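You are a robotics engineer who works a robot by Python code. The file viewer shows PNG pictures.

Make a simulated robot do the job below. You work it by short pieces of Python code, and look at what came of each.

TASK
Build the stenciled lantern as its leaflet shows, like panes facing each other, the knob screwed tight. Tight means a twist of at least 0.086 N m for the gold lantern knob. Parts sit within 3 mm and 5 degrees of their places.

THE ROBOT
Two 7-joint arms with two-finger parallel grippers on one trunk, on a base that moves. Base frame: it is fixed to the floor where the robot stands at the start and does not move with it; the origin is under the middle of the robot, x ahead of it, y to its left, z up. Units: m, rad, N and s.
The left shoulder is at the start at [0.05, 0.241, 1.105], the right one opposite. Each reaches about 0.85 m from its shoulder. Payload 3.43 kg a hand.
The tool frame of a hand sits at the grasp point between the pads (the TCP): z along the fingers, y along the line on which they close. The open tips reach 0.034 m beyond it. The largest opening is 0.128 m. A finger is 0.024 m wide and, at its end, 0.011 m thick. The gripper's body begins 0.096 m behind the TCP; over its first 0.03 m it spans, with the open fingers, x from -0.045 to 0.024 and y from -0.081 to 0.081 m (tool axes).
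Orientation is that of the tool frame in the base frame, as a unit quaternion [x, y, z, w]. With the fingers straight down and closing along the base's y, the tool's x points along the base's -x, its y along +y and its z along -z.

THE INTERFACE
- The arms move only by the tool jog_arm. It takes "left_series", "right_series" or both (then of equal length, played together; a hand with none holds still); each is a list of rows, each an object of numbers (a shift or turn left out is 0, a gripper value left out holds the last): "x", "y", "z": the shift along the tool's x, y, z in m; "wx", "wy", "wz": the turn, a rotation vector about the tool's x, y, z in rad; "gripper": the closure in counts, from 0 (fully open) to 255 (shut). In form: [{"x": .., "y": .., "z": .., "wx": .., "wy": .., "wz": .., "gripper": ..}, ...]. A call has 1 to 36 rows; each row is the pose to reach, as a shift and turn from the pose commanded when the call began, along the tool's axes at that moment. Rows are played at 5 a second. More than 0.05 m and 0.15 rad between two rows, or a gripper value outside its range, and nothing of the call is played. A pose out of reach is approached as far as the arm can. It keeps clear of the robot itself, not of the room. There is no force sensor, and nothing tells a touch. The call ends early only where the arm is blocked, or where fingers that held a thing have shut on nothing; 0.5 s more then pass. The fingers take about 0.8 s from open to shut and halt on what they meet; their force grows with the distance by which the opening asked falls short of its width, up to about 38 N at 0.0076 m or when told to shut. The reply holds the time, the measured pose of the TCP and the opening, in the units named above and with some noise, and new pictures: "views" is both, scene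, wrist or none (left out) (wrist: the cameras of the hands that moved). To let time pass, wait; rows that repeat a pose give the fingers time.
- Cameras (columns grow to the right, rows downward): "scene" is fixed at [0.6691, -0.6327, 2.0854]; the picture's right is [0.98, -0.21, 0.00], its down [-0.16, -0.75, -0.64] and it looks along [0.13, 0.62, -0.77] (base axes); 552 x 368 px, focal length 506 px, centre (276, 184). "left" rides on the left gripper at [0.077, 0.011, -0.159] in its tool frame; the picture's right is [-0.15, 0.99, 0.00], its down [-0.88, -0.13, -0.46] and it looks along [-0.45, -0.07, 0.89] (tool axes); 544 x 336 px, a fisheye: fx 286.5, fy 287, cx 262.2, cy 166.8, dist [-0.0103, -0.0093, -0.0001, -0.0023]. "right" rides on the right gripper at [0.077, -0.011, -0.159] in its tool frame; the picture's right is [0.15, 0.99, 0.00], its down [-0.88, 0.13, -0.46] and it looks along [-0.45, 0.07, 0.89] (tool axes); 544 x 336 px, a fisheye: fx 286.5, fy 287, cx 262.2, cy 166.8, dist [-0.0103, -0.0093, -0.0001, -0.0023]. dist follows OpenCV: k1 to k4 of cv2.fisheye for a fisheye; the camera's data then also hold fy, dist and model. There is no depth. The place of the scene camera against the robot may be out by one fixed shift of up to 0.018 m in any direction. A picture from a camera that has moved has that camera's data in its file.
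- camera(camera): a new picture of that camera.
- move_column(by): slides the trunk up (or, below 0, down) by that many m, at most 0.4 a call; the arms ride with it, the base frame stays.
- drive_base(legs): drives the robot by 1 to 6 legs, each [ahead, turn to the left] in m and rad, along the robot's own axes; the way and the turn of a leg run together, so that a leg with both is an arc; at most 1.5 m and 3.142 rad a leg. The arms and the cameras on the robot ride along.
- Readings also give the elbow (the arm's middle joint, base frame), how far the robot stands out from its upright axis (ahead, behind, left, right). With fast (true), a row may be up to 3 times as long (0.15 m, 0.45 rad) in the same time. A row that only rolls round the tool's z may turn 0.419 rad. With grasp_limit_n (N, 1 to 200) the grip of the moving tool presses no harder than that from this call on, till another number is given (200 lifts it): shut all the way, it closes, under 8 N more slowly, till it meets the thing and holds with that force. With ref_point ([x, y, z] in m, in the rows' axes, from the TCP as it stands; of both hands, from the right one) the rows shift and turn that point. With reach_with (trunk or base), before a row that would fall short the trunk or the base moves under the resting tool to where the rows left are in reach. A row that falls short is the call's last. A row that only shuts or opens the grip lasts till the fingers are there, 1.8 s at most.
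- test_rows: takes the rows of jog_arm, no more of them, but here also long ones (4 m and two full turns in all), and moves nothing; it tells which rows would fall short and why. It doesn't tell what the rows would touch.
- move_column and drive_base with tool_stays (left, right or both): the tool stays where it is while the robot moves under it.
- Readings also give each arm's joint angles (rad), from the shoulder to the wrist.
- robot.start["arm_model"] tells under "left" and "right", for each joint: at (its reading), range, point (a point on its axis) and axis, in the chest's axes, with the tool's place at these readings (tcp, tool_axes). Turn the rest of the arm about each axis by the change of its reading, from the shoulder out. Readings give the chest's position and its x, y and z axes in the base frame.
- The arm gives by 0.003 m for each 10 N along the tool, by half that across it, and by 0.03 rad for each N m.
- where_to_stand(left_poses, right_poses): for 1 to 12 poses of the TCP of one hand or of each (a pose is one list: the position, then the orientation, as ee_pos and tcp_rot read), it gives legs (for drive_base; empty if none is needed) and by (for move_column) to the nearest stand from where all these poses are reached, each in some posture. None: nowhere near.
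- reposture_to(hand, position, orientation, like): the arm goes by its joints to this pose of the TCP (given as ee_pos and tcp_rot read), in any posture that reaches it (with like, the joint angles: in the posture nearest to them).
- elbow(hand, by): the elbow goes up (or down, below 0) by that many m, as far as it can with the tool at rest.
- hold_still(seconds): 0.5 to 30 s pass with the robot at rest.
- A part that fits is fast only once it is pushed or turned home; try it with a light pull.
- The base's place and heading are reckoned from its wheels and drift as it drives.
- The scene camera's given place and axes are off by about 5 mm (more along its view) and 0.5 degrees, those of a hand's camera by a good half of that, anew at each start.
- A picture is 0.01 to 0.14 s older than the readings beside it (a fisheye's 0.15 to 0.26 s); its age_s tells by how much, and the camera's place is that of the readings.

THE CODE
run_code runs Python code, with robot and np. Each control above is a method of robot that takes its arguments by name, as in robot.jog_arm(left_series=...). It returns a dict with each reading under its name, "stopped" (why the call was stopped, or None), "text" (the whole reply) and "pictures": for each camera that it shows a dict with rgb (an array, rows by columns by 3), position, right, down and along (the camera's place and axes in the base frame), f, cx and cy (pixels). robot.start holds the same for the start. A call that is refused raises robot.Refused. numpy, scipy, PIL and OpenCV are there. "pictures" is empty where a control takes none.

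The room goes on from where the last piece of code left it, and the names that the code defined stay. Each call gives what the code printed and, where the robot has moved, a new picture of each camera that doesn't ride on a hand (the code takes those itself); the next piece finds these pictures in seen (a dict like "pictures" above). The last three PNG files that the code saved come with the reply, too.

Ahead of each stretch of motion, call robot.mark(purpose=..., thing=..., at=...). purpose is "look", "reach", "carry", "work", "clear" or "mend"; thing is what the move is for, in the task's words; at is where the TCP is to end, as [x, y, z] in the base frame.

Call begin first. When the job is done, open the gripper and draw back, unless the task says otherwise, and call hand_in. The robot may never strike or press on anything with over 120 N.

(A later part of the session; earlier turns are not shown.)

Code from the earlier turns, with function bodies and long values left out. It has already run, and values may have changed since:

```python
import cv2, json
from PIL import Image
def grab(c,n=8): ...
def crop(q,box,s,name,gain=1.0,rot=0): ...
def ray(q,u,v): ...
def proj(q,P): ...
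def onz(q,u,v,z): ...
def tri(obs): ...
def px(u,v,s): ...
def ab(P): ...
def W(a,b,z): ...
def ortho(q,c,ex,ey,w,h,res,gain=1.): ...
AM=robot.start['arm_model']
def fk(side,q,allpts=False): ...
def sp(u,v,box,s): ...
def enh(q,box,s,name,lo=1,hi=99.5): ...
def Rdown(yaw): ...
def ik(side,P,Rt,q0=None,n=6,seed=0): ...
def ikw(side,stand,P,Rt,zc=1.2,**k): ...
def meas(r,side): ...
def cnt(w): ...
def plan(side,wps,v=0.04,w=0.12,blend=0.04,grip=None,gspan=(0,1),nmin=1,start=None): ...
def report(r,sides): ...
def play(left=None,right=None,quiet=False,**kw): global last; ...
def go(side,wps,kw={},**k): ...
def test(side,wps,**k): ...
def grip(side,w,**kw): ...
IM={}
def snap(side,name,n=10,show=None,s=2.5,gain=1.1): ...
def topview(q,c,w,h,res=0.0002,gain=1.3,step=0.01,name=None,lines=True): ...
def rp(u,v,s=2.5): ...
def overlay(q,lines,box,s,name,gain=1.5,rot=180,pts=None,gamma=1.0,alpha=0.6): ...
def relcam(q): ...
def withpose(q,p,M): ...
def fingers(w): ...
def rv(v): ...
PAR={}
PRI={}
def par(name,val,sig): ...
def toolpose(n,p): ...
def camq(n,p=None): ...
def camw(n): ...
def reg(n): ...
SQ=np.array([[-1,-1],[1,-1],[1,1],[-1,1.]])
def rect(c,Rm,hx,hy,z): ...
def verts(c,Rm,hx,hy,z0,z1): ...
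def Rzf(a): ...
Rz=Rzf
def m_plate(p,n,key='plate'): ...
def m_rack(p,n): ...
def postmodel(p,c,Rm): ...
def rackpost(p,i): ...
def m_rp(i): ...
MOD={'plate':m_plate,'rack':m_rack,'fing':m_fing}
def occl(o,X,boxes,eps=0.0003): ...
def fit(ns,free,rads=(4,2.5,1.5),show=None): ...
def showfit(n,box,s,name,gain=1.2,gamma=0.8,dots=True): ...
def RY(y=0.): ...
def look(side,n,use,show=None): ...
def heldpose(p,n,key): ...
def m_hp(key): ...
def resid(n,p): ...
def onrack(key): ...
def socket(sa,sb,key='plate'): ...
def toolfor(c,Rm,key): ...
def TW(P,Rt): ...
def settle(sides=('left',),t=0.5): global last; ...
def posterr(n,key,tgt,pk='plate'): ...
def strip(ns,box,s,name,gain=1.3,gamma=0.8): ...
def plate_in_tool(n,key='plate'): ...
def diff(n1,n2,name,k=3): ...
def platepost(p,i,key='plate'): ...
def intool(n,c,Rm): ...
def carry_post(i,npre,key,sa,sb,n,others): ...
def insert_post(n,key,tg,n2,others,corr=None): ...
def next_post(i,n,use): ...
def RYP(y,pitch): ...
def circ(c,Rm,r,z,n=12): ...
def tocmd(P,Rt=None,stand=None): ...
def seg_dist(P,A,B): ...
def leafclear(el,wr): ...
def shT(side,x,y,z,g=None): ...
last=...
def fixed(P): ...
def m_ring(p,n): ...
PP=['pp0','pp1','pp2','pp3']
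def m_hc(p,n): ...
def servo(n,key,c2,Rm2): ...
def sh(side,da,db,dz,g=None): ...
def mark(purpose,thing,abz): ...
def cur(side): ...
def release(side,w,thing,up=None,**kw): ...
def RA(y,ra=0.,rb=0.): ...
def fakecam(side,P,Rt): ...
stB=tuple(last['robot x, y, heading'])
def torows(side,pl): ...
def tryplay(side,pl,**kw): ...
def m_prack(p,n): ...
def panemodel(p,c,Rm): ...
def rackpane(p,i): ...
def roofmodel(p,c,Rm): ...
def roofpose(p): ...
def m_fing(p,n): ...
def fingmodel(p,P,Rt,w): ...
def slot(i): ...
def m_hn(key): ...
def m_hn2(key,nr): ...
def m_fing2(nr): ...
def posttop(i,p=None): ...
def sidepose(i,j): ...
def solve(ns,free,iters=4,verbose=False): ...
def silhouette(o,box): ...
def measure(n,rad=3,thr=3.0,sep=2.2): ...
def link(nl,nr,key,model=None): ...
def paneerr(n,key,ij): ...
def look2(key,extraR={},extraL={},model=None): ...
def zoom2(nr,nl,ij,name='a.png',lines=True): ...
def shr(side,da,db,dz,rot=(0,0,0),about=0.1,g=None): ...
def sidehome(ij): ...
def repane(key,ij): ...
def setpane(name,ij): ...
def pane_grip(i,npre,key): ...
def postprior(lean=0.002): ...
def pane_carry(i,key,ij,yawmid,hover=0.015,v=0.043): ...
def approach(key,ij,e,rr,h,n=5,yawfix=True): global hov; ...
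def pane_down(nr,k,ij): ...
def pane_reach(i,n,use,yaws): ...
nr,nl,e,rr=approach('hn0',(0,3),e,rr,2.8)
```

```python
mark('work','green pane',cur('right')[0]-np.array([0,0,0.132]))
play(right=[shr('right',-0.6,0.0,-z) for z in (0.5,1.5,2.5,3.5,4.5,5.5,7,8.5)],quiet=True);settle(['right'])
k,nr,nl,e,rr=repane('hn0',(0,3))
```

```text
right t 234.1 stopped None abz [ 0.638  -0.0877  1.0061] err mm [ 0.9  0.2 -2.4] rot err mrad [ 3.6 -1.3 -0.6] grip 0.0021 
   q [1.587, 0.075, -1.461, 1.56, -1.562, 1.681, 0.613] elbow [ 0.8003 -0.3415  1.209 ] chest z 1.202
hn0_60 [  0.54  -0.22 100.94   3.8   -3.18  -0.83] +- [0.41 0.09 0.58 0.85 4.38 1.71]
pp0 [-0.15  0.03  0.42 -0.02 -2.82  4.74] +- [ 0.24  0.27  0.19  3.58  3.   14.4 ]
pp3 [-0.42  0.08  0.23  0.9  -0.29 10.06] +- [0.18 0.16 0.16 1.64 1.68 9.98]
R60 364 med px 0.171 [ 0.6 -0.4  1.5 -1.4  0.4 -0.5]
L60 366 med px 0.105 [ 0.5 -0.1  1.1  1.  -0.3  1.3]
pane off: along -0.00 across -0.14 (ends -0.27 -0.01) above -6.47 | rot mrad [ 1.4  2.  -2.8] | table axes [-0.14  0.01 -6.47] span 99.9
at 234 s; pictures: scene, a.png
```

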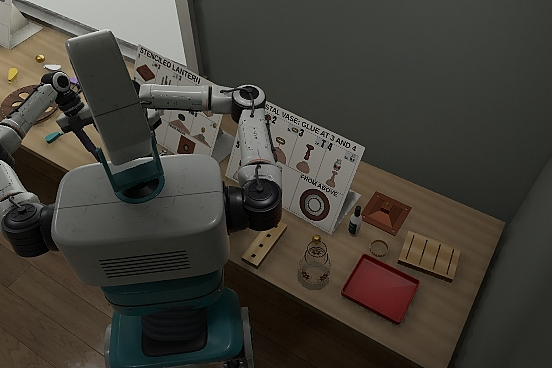

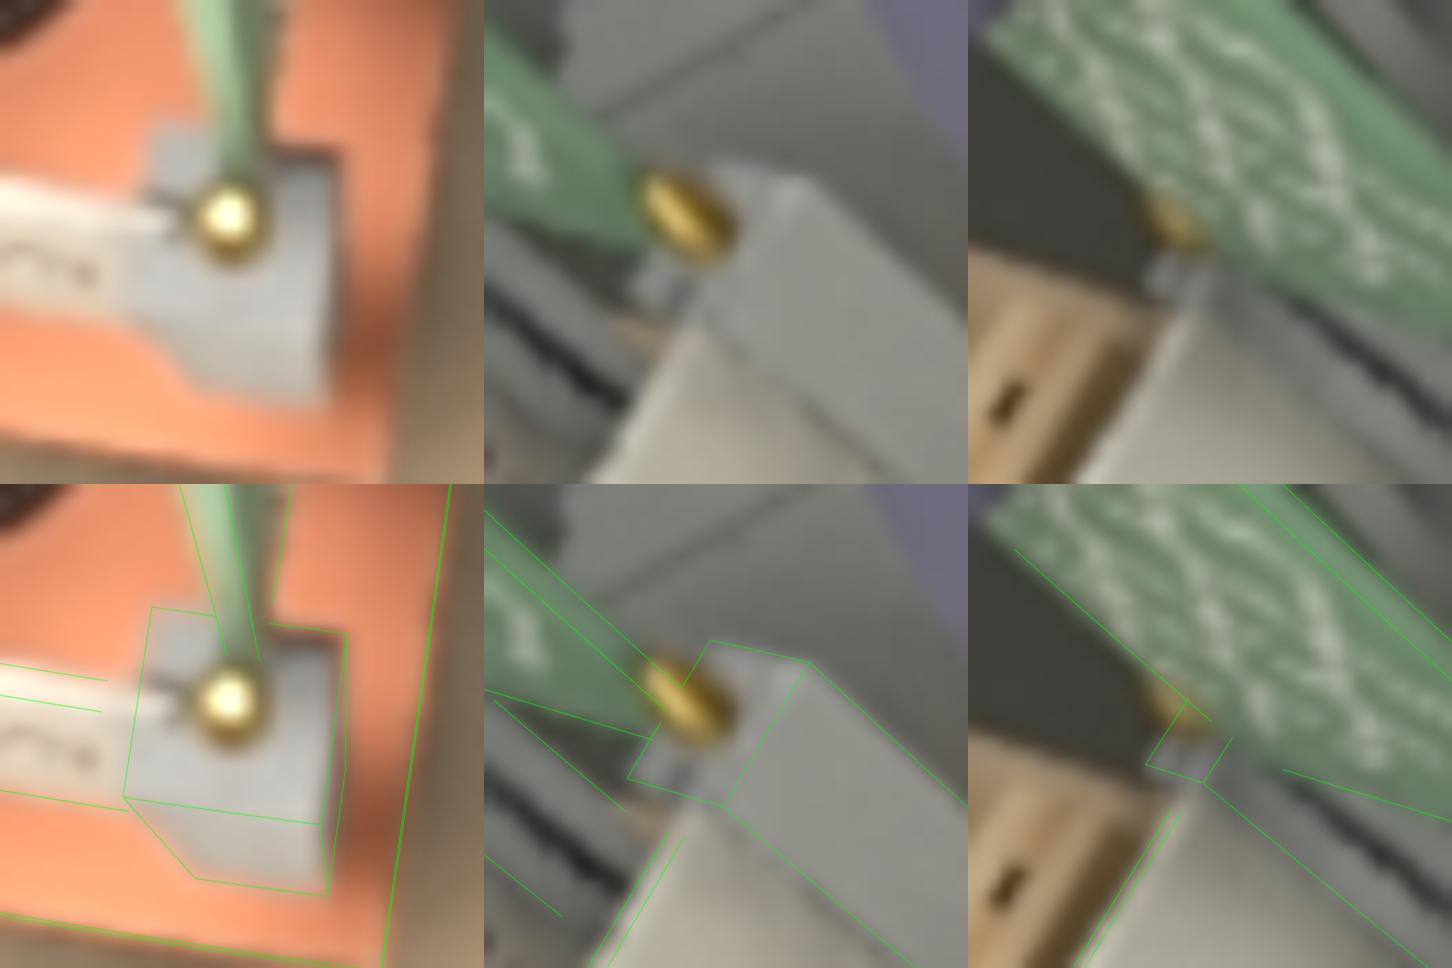

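```python
pane_down(nr,k,(0,3))
k,nr,nl,e,rr=repane('hn0',(0,3))
print(PAR['roof'],PAR['roof_d'],PAR['washer'])
```

```text
right t 237.7 stopped None abz [ 0.6397 -0.0881  0.8836] err mm [ 1.9 -0.4  1.2] rot err mrad [ 1.9 -4.2 -2.2] grip 0.0021 
   q [1.396, 0.075, -1.63, 1.529, -1.749, 1.494, 0.593] elbow [ 0.7912 -0.3428  1.1432] chest z 1.202
hn0_61 [  0.58  -0.36 100.47   5.78  -9.61  -1.3 ] +- [ 2.    0.13  0.79  1.22 24.93  2.66]
pp0 [0.  0.  0.4 0.  0.  0. ] +- [ 0.3  0.3  0.2  4.   4.  15. ]
pp3 [-0.26  0.08  0.47  0.94  2.5  14.9 ] +- [0.11 0.11 0.14 0.99 1.14 5.58]
R61 413 med px 0.158 [-0.5 -0.2  1.4 -1.5  0.1 -0.1]
L61 302 med px 0.102 [ 0.6 -0.1  1.   0.3  0.3  1.4]
pane off: along 0.74 across 0.00 (ends -0.01 0.02) above -128.69 | rot mrad [ 1.4 -8.3 -0.4] | table axes [  -0.01   -0.74 -128.69] span 99.92
[ 0.9965 -0.7197 -0.0349] [0.0638 0.0034 0.0427 0.0149 0.022  0.0394] [0.7569 0.0179 0.7676 0.026 ]
at 238 s; pictures: scene, a.png
```

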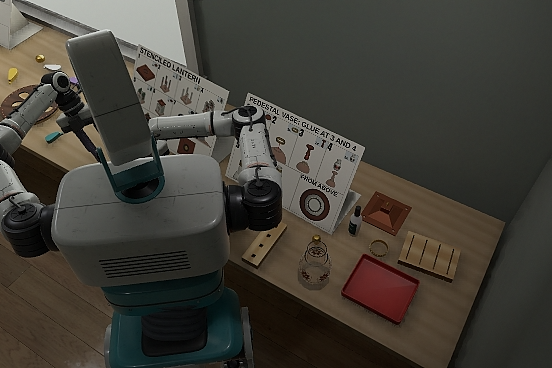

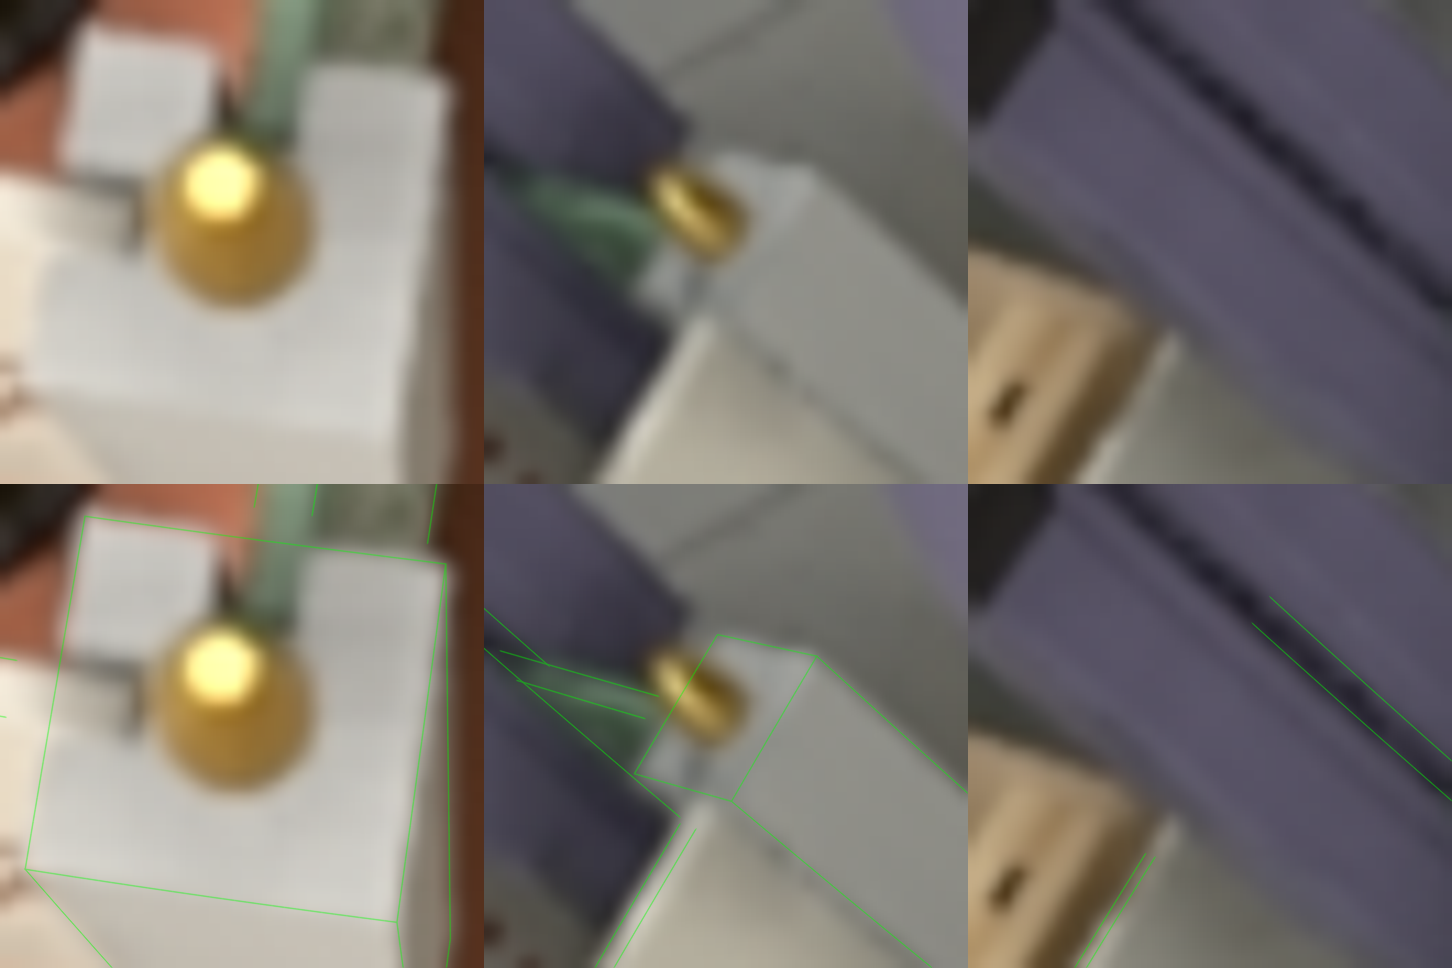

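```python
def views(P,ns=None,maxd=0.6):
    out=[]
    for n in (ns or IM):
        try: q=camq(n)
        except Exception as ex: continue
        d=np.array(P)-q['position']
        if d@q['along']<0.01 or np.linalg.norm(d)>maxd: continue
        u,v=proj(q,P)[0]
        if 3<u<541 and 3<v<333: out.append((n,round(u),round(v),round(float(np.linalg.norm(d)),3)))
    return out
def tiles(P,ns,half,name,size=330,cols=4,gain=1.1):
    ims=[]
    for n in ns:
        q=camq(n);d=np.array(P)-q['position'];D=np.linalg.norm(d);al=d/D
        rt=np.cross(al,[0,0,1.]);rt/=np.linalg.norm(rt);dn=np.cross(al,rt)
        g=np.linspace(-half,half,size);X=np.array(P)+g[None,:,None]*rt+g[:,None,None]*dn
        uv=proj(q,X.reshape(-1,3)).reshape(size,size,2).astype(np.float32)
        im=cv2.remap(np.clip(q['rgb']*gain,0,255).astype(np.uint8),uv[...,0],uv[...,1],cv2.INTER_CUBIC).copy()
        cv2.putText(im,'%s el%d az%d'%(n,np.degrees(np.arcsin(-al[2])),np.degrees(np.arctan2(al[1],al[0]))),(4,14),0,0.5,(0,255,0));ims.append(im)
    while len(ims)%cols: ims.append(np.zeros_like(ims[0]))
    Image.fromarray(np.concatenate([np.concatenate(ims[i:i+cols],1) for i in range(0,len(ims),cols)],0)).save(name)
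Pr=[0.9965,-0.7197,0.795];Pk=[0.79,-0.575,0.777]
vr=views(Pr,maxd=0.55);vk=views(Pk,maxd=0.55);print(vr);print(vk)
tiles(Pr,[v[0] for v in vr][:12],0.05,'a.png')
tiles(Pk,[v[0] for v in sorted(vk,key=lambda v:v[3])][:16],0.04,'b.png')
```

```text
[('L15', 131, 306, 0.517), ('L19', 142, 321, 0.548), ('L22', 120, 292, 0.491), ('R6', 140, 12, 0.434)]
[('L3', 197, 178, 0.503), ('L4', 186, 242, 0.378), ('L4b', 186, 242, 0.377), ('L5', 185, 243, 0.377), ('L15', 165, 188, 0.336), ('L19', 177, 219, 0.357), ('L20', 17, 192, 0.543), ('L21', 9, 198, 0.532), ('L22', 155, 157, 0.32), ('Rg1', 19, 157, 0.421), ('Rg0', 36, 160, 0.394)]
at 238 s; pictures: a.png, b.png
```

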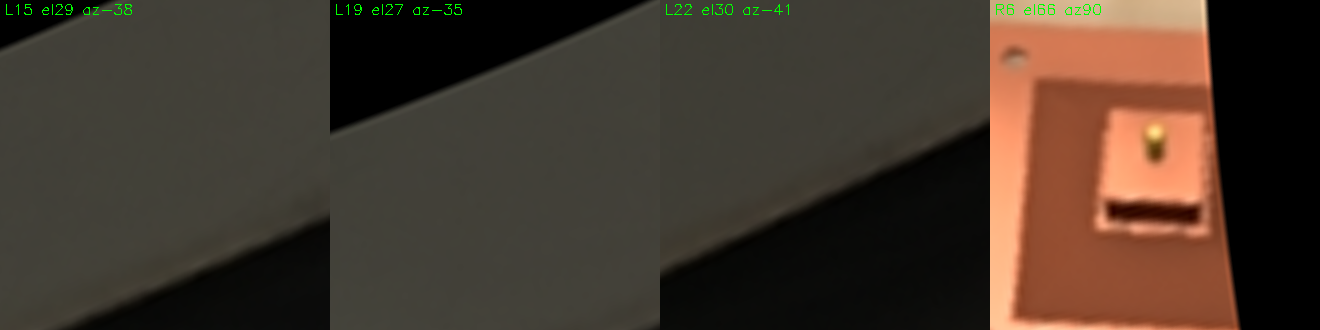

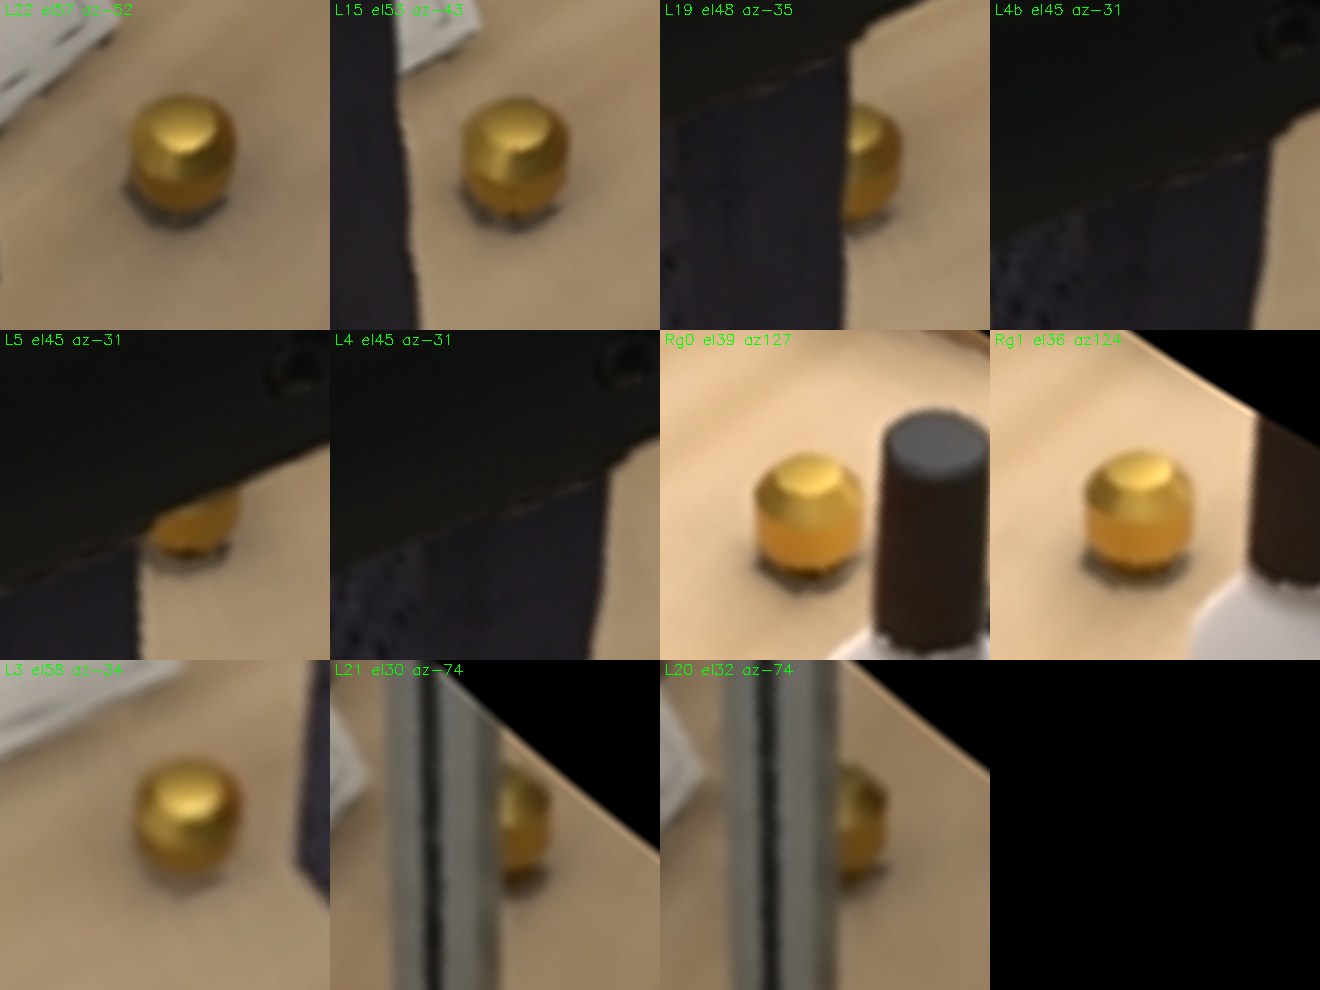

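```python
print({k:v for k,v in last.items() if k not in('pictures','text')})
for s in ('left','right'): print(s,[ (j['range']) for j in robot.start['arm_model'][s]['joints']] if 'joints' in robot.start['arm_model'][s] else robot.start['arm_model'][s].keys())
look('left','Lx',['fing'],'a.png')
```

```text
{'stopped': None, 't': 237.7, 'left_ee_pos': [0.3586, 0.5247, 0.9449], 'left_tcp_rot': [0.747, 0.627, 0.034, 0.221], 'left_grip_width': 0.0517, 'left_joint angles': [1.368, 0.602, -1.339, 1.096, 1.815, -1.682, -2.768], 'left_elbow': [0.1476, 0.3231, 1.1527], 'right_ee_pos': [0.505, 0.4025, 0.8836], 'right_tcp_rot': [0.362, 0.932, 0.004, 0.0], 'right_grip_width': 0.0021, 'right_joint angles': [1.396, 0.075, -1.63, 1.529, -1.749, 1.494, 0.593], 'right_elbow': [0.7939, 0.3366, 1.1432], 'trunk travel left (down, up)': [-0.373, 0.028], 'robot x, y, heading': [0.5374, -0.0061, 1.527], 'stands out': [0.667, 0.28, 0.467, 0.301], 'chest position': [0.5361, -0.0071, 1.202], 'chest axes': [[0.0447, 0.999, 0.0005], [-0.999, 0.0447, 0.0001], [0.0001, -0.0005, 1.0]]}
left dict_keys(['at', 'range', 'point', 'axis', 'slides', 'tcp', 'tool_axes'])
right dict_keys(['at', 'range', 'point', 'axis', 'slides', 'tcp', 'tool_axes'])
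at 238 s; pictures: a.png
```

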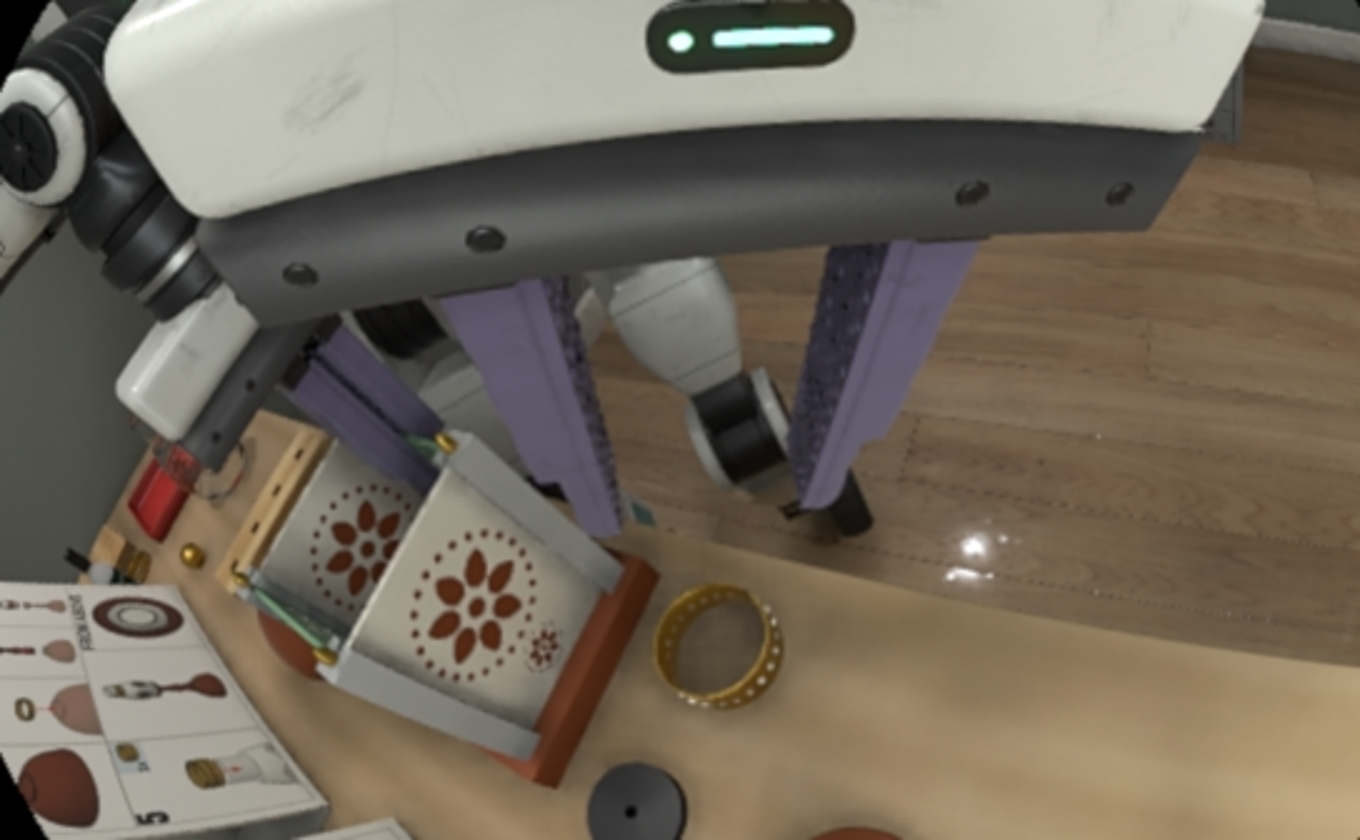

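```python
print(AM['left']['range']); print(AM['right']['range']); print(stB)
def ikt(side,P,Rt,q0,n=1):
    Pb,Rb=tocmd(P,Rt);return ikw(side,stB,Pb,Rb,q0=np.array(q0),n=n)
ql=last['left_joint angles'];qr=last['right_joint angles']
print(ikt('left',[0.645,0.095,0.945],RA(-2.6,-0.45),ql))
for y in (-2.6,-2.3,-2.0,-1.57,-3.14,-4.0,-4.71):
    print('L washer',y,ikt('left',[0.757,0.018,0.796],RA(y),ql))
    print('L stud',y,ikt('left',[0.698,-0.097,1.0],RA(y),ql))
for y in (-1.57,-3.14,0):
    print('R washer',y,ikt('right',[0.757,0.018,0.796],RA(y),qr))
```

```text
[[-1.15192, 2.96706], [-0.40143, 2.56563], [-2.56563, 2.56563], [0.03491, 2.51327], [-2.86234, 2.86234], [-2.00713, 2.00713], [-3.00197, 3.00197]]
[[-1.15192, 2.96706], [-0.40143, 2.56563], [-2.56563, 2.56563], [0.03491, 2.51327], [-2.86234, 2.86234], [-2.00713, 2.00713], [-3.00197, 3.00197]]
(0.5374, -0.0061, 1.527)
(array([ 1.4347,  0.6147, -1.4596,  1.0999,  1.8993, -1.6346, -2.783 ]), np.float64(1.1656114245279891e-05), np.float64(0.21892117984143677))
L washer -2.6 (array([ 1.2743,  0.1426, -1.6147,  0.9072,  1.388 , -1.3244, -2.4791]), np.float64(2.5790286830136073e-06), np.float64(0.5228987480482981))
L stud -2.6 (array([ 1.8376,  0.2533, -1.7896,  1.5943,  1.8284, -1.4194, -1.98  ]), np.float64(2.30308625487673e-06), np.float64(0.5877378920140146))
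L washer -2.3 (array([ 1.2278,  0.1422, -1.5117,  0.9071,  1.2948, -1.3707, -2.1902]), np.float64(6.512001822701778e-07), np.float64(0.5436140378654329))
L stud -2.3 (array([ 1.834 ,  0.254 , -1.7851,  1.5942,  1.8248, -1.4229, -1.679 ]), np.float64(1.6222593986034188e-05), np.float64(0.5841999275539325))
L washer -2.0 (array([ 1.2241,  0.1418, -1.5035,  0.9069,  1.2874, -1.3743, -1.8913]), np.float64(5.506061947765459e-07), np.float64(0.5432733753188592))
L stud -2.0 (array([ 1.8365,  0.2534, -1.7882,  1.594 ,  1.8273, -1.4205, -1.3797]), np.float64(1.5921879448987175e-05), np.float64(0.586659796913034))
L washer -1.57 (array([ 1.2283,  0.142 , -1.5126,  0.9066,  1.2957, -1.3703, -1.4603]), np.float64(2.1635385553886085e-06), np.float64(0.5433899122966137))
L stud -1.57 (array([ 1.8412,  0.2523, -1.7941,  1.5939,  1.832 , -1.4159, -0.9511]), np.float64(9.095247224096999e-07), np.float64(0.5912761751179925))
L washer -3.14 (array([ 1.3656,  0.1332, -1.8171,  0.9167,  1.5698, -1.23  , -3.002 ]), np.float64(0.0010882104035176777), np.float64(3.950173521616307e-12))
L stud -3.14 (array([ 1.8183,  0.2573, -1.7655,  1.5944,  1.8091, -1.4385, -2.5151]), np.float64(8.647597690687253e-07), np.float64(0.4868787515073971))
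L washer -4.0 (array([ 1.7895,  0.0271, -2.5656,  1.5337,  1.5083, -0.5587, -3.002 ]), np.float64(0.10390146403054654), np.float64(2.1462831512053526e-12))
L stud -4.0 (array([ 1.68  ,  0.2764, -1.5894,  1.8149,  1.5707, -1.5682, -3.002 ]), np.float64(0.06483642674190455), np.float64(9.951861557055963e-11))
L washer -4.71 (array([ 1.7697,  0.1035, -2.5656,  1.7313,  0.8216, -0.5229, -3.002 ]), np.float64(0.16327548722653648), np.float64(4.440892098500626e-16))
L stud -4.71 (array([ 2.568 , -0.226 , -2.5656,  2.191 ,  1.3433, -0.1786, -3.002 ]), np.float64(0.1402656570147118), np.float64(1.7763568394002505e-15))
R washer -1.57 (array([ 1.2517, -0.4014, -1.5689,  0.2492, -1.7719,  1.296 , -0.2224]), np.float64(0.011508673762668406), np.float64(9.068967798953054e-12))
R washer -3.14 (array([ 1.2517, -0.4014, -1.5689,  0.2491, -1.7719,  1.2961,  1.3475]), np.float64(0.011397884138070795), np.float64(5.903277866536882e-12))
R washer 0 (array([ 1.2517, -0.4014, -1.569 ,  0.2497, -1.7719,  1.296 , -1.792 ]), np.float64(0.01149011992275323), np.float64(3.581774876693089e-10))
at 238 s; pictures: none, as the robot has not moved
```

```python
q=camq('Rg0')
for uv in [(1205,620),(1200,740),(1188,835)]:
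    o,d=ray(q,*rp(*uv))
    # intersect with leaflet plane
    nrm=np.array([0.26,0,-0.16]);t=(np.array([0.83,0,0.762])-o)@nrm/(d@nrm);print(o+t*d)
yr=PAR['roof'][2]-1.5*np.pi;cr=np.r_[PAR['roof'][:2],0.8185];p0,R0_=cur('right')
wps=[tocmd([p0[0],p0[1],0.99],R0_),tocmd([0.78,-0.38,1.0],RA(-2.65)),tocmd([0.84,-0.66,1.0],RA(-3.7)),tocmd([0.93,-0.722,0.995],RA(-4.3)),tocmd([cr[0],cr[1],0.98],RA(yr)),tocmd([cr[0],cr[1],0.88],RA(yr))]
pl=plan('right',wps,v=0.04,w=0.14,blend=0.025)
pl+=plan('right',[tocmd(cr+[0,0,0.004],RA(yr))],start=pl[-1][:2],v=0.018);print(len(pl))
print(robot.test_rows(right_series=torows('right',pl[:36]))['text'])
```

```text
[ 0.9529 -0.7645  0.9617]
[ 0.9704 -0.7861  0.9902]
[ 0.9762 -0.7933  0.9996]
35
every row is in reach
at 238 s; pictures: scene
```

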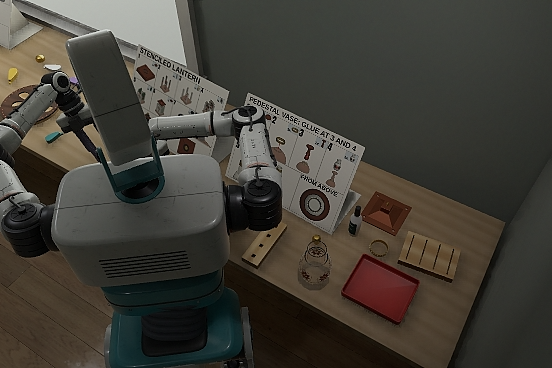

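```python
qs=grab('scene',6)
crop(qs,(290,120,430,260),7,'a.png',1.8)
zt=PAR['zt'][0]
for uv,z in [((365,148),1.022),((333,233),zt),((361,197),zt),((386.5,207),zt+0.04),((316.5,238),zt+0.015)]:
    print(uv,ab(onz(qs,*uv,z)))
print(ab(tocmd([0.9965,-0.7197,0.8])))
q=camq('Rg0')
for uv in [(1205,620),(1200,740),(1188,835)]: print(onz(q,*rp(*uv),zt))
```

```text
(365, 148) [ 1.0036 -0.6053  1.022 ]
(333, 233) [ 0.8592 -0.6017  0.7624]
(361, 197) [ 1.0362 -0.6139  0.7624]
(386.5, 207) [ 1.011  -0.7096  0.8024]
(316.5, 238) [ 0.8062 -0.5706  0.7774]
[ 1.015  -0.6949  0.8   ]
[ 0.8836 -0.6107  0.7624]
[ 0.9378 -0.6081  0.7624]
[ 0.9799 -0.6065  0.7624]
at 238 s; pictures: a.png
```

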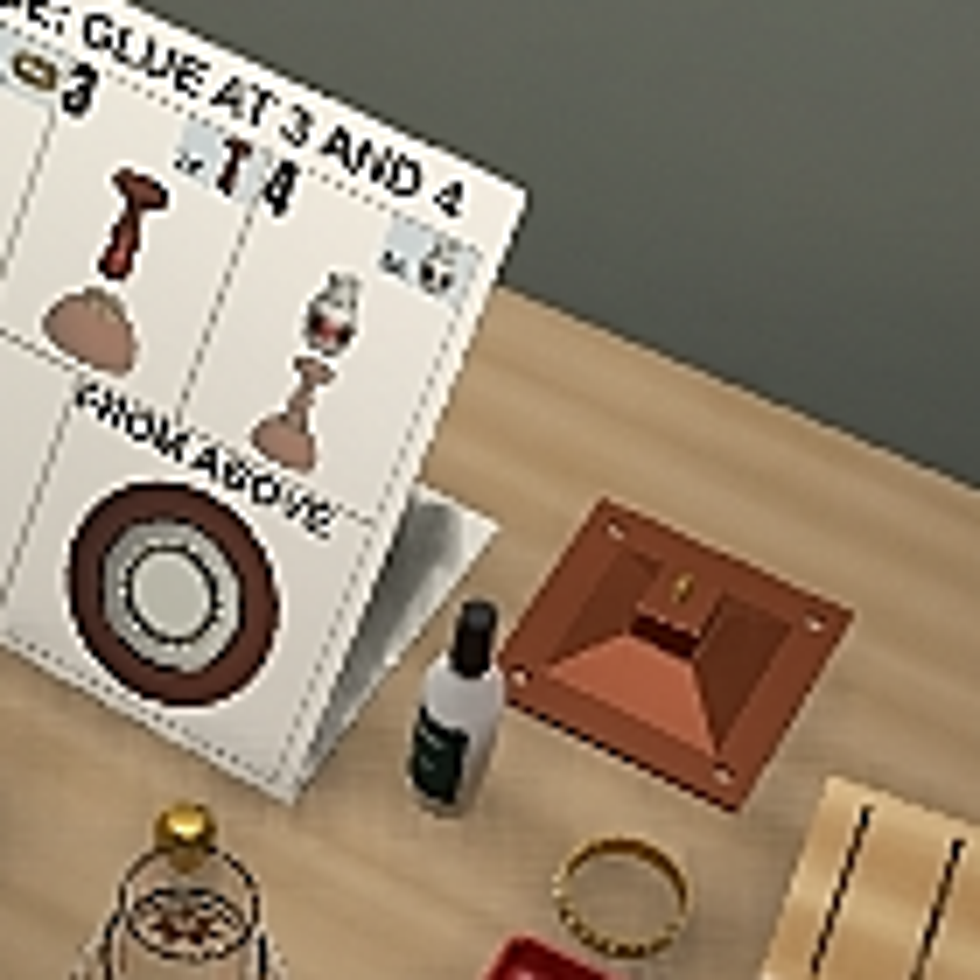

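```python
setpane('sn3',(0,3))
release('right',0.024,'green pane')
p0,R0_=cur('right')
mark('reach','roof',cr)
wps=[tocmd([p0[0],p0[1],0.99],R0_),tocmd([0.78,-0.38,1.0],RA(-2.65)),tocmd([0.84,-0.66,1.0],RA(-3.7)),tocmd([0.93,-0.722,0.995],RA(-4.3)),tocmd([cr[0],cr[1],0.98],RA(yr)),tocmd([cr[0],cr[1],0.88],RA(yr))]
pl=plan('right',wps,v=0.04,w=0.14,blend=0.025,grip=0.048,gspan=(0.25,0.6))
pl+=plan('right',[tocmd(cr+[0,0,0.004],RA(yr))],start=pl[-1][:2],v=0.018);print(len(pl))
tryplay('right',pl,quiet=True);settle(['right'])
look('right','Rr0',['fing','roof'],'a.png')
print(PRI['roof'],PRI['roof_d'])
showfit('Rr0',(140,20,400,240),5,'b.png',dots=False);None
```

```text
35
right t 247.0 stopped None abz [ 1.0155 -0.6958  0.8221] err mm [ 0.5 -1.  -0.4] rot err mrad [ 0.   0.  -4.5] grip 0.0482 
   q [1.241, 1.637, -1.759, 1.353, -1.424, 1.073, 1.958] elbow [ 0.7626 -0.7789  1.1981] chest z 1.2018
(array([ 0.9977, -0.7204, -0.0269]), array([0.01, 0.01, 0.05])) (array([0.064, 0.004, 0.044, 0.016, 0.032, 0.046]), array([0.003, 0.002, 0.004, 0.003, 0.01 , 0.01 ]))
at 247 s; pictures: scene, a.png, b.png
```

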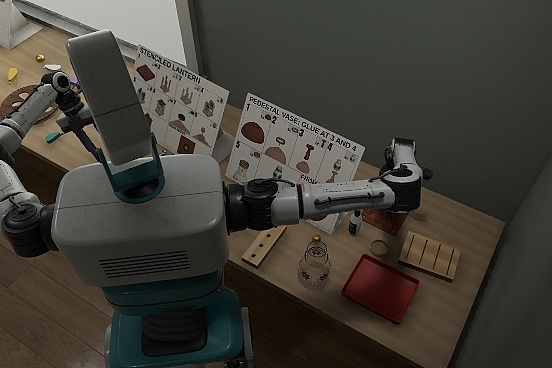

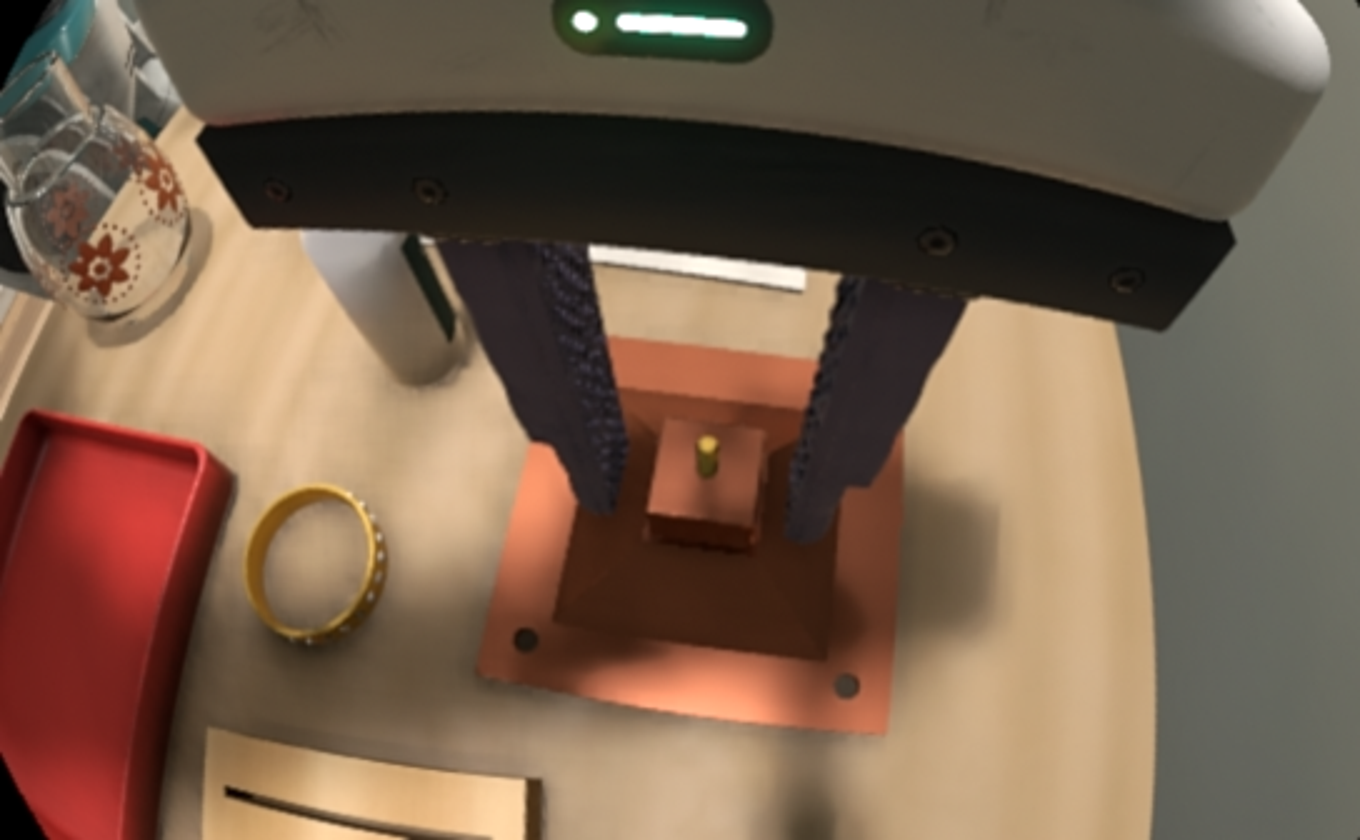

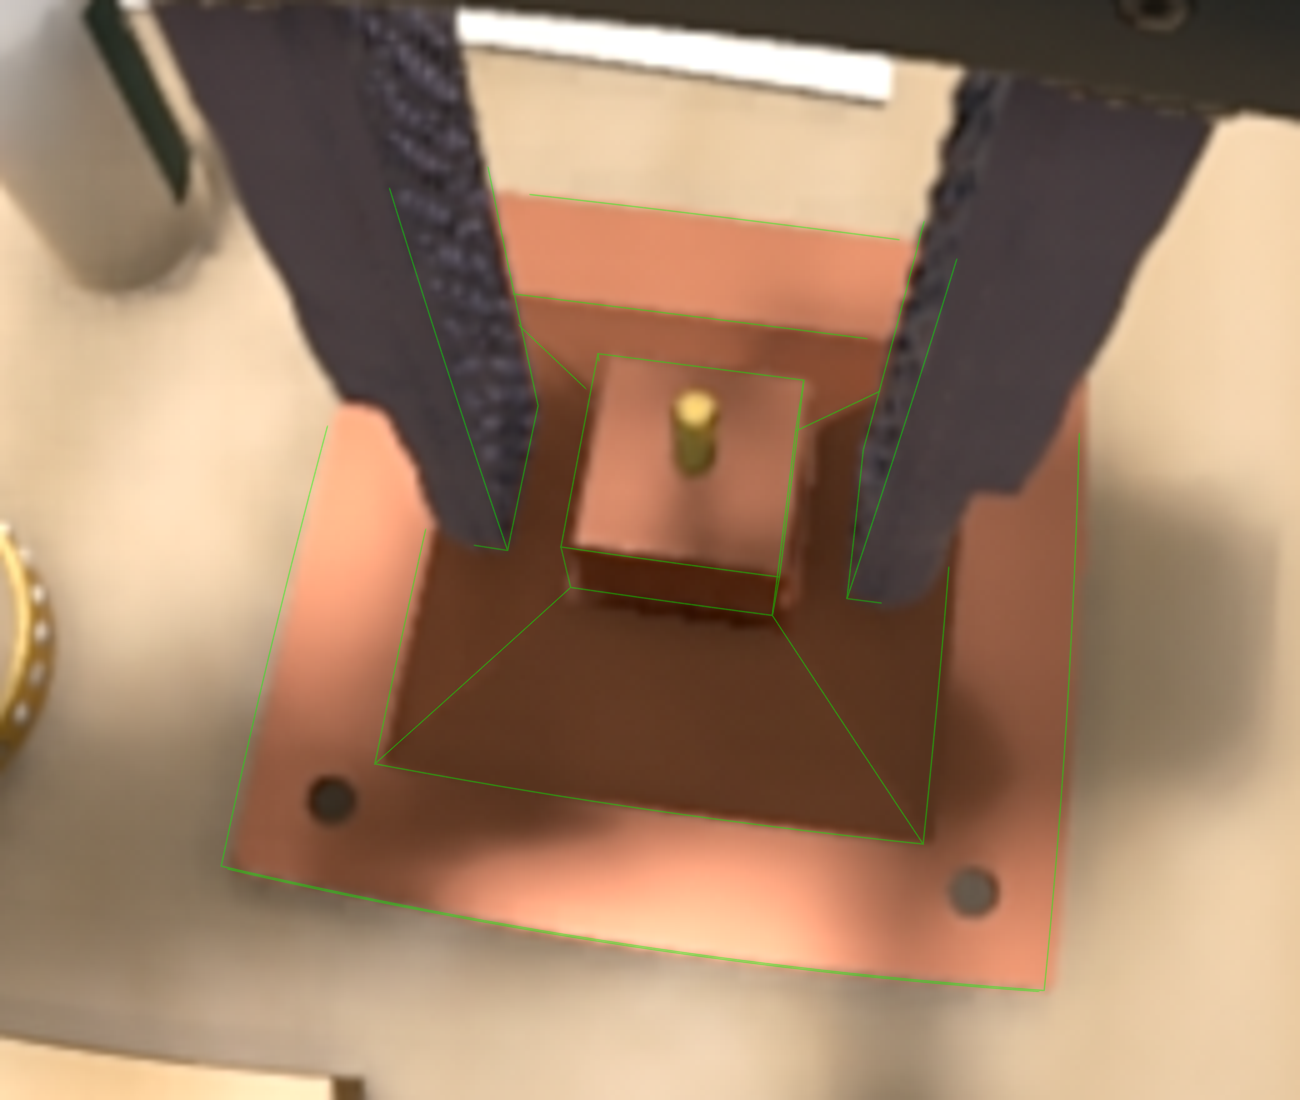

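```python
print(PAR['plate_d'],SQ)
par('roof_e',[0.05,0.0036,0.016],np.array([.0005,.0005,.001]))
def roofmodel(p,c,Rm):
    w,t,pw,bw,z1,z2=p['roof_d'];hs,hr,tw=p['roof_e']
    E=[rect(c,Rm,w,w,t),rect(c,Rm,w,w,0),rect(c,Rm,pw,pw,t),rect(c,Rm,bw,bw,z1),rect(c,Rm,bw,bw,z2),verts(c,Rm,bw,bw,z1,z2),np.stack([rect(c,Rm,pw,pw,t)[:,0],rect(c,Rm,tw,tw,z1)[:,0]],1),rect(c,Rm,tw,tw,z1)]
    th=np.linspace(0,2*np.pi,7);k=hr/np.cos(np.pi/6)
    for s in SQ:
        X=c+(np.c_[s[0]*hs+k*np.cos(th),s[1]*hs+k*np.sin(th),0*th+t+0.0001])@Rm.T;E.append(np.stack([X[:-1],X[1:]],1))
    Bx=[(c+Rm[:,2]*t/2,Rm,np.array([w,w,t/2])),(c+Rm[:,2]*z2/2,Rm,np.array([bw,bw,z2/2]))]
    for f in (0.25,0.5,0.75):
        ww=pw+(bw-pw)*f;zz=t+(z1-t)*f;Bx.append((c+Rm[:,2]*zz/2,Rm,np.array([ww,ww,zz/2])))
    return np.concatenate(E),Bx
PAR['roof_d'][3]=0.014
fit(['Rr0'],['roof'],rads=(4,3))
fit(['Rr0','Rg0','Rg1','R6'],['roof','roof_d','roof_e'],rads=(3,2,1.5))
c,Rm=roofpose(PAR);intool('Rr0',c,Rm@Rz(-1.5*np.pi))
showfit('Rr0',(140,20,400,240),5,'b.png',dots=True);None
```

```text
[0.0661 0.05   0.0049] [[-1. -1.]
 [ 1. -1.]
 [ 1.  1.]
 [-1.  1.]]
roof [ 997.75 -719.81  -32.59] +- [0.4  0.41 1.58]
Rr0 297 med px 0.202 [ 0.  -0.  -0.3 -0.7  0.9  0. ]
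roof [ 996.6  -719.87  -33.85] +- [0.1  0.32 0.83]
roof_d [63.66  4.33 42.6  14.48 22.4  40.48] +- [0.18 0.72 0.12 0.07 0.78 0.66]
roof_e [49.65  3.88 15.17] +- [0.15 0.06 0.27]
Rr0 270 med px 0.131 [-1.3 -0.1  0.1  0.6  0.4 -0.3]
Rg0 268 med px 0.121 [ 0.9 -0.   0.4 -0.4 -0.4 -0.7]
Rg1 314 med px 0.126 [ 0.7 -0.5  0.2  0.9  1.6  0.8]
R6 448 med px 0.175 [-0.9  0.2  0.5 -0.3  0.  -0.3]
bottom in tool [-0.52 -0.95 59.47] rot [ 0.4  0.7 -6. ]
at 247 s; pictures: b.png
```

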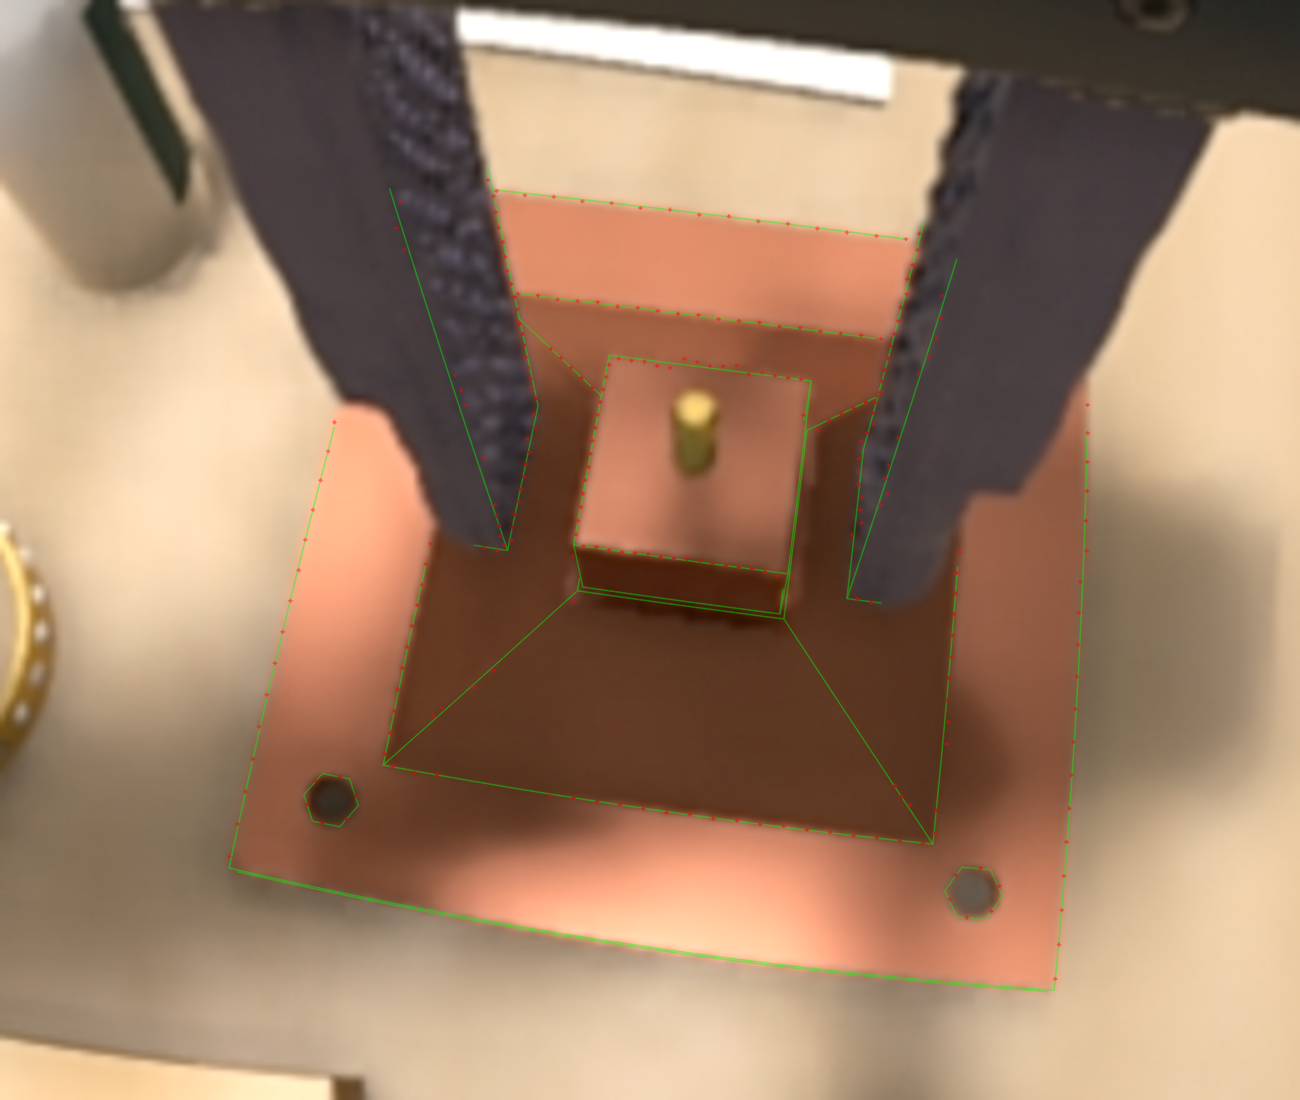

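```python
r=play(right=[shT('right',-0.3,-0.4,1.5,cnt(0.044)),shT('right',-0.4,-0.6,3,cnt(0.038)),shT('right',-0.4,-0.6,3,cnt(0.033)),shT('right',-0.4,-0.6,3,255)],grasp_limit_n=30,quiet=True);settle(['right'])
par('hr',[-0.0002,-0.0004,0.0565,0.001,0.0007,-0.002],np.array([.001,.0005,.001,.003,.003,.004]))
MOD['hr']=lambda p,n: roofmodel(p,*heldpose(p,n,'hr'))
look('right','Rr1',{'fing':[],'hr':None})
fit(['Rr1'],['hr'],rads=(3,2,1.5))
showfit('Rr1',(140,20,400,240),4,'b.png',dots=True);None
```

```text
right t 248.7 stopped None abz [ 1.015  -0.6952  0.8173] err mm [-0.6 -0.7 -2.2] rot err mrad [ 0.   0.  -4.5] grip 0.0294 
   q [1.234, 1.63, -1.766, 1.346, -1.419, 1.061, 1.955] elbow [ 0.7645 -0.7769  1.1987] chest z 1.2018
hr [-0.4  -0.21 55.64 -1.8   2.   -4.06] +- [0.06 0.04 0.12 1.61 1.26 0.99]
Rr1 187 med px 0.107 [ 0. -0. -0.  0.  0.  0.]
at 249 s; pictures: scene, b.png
```

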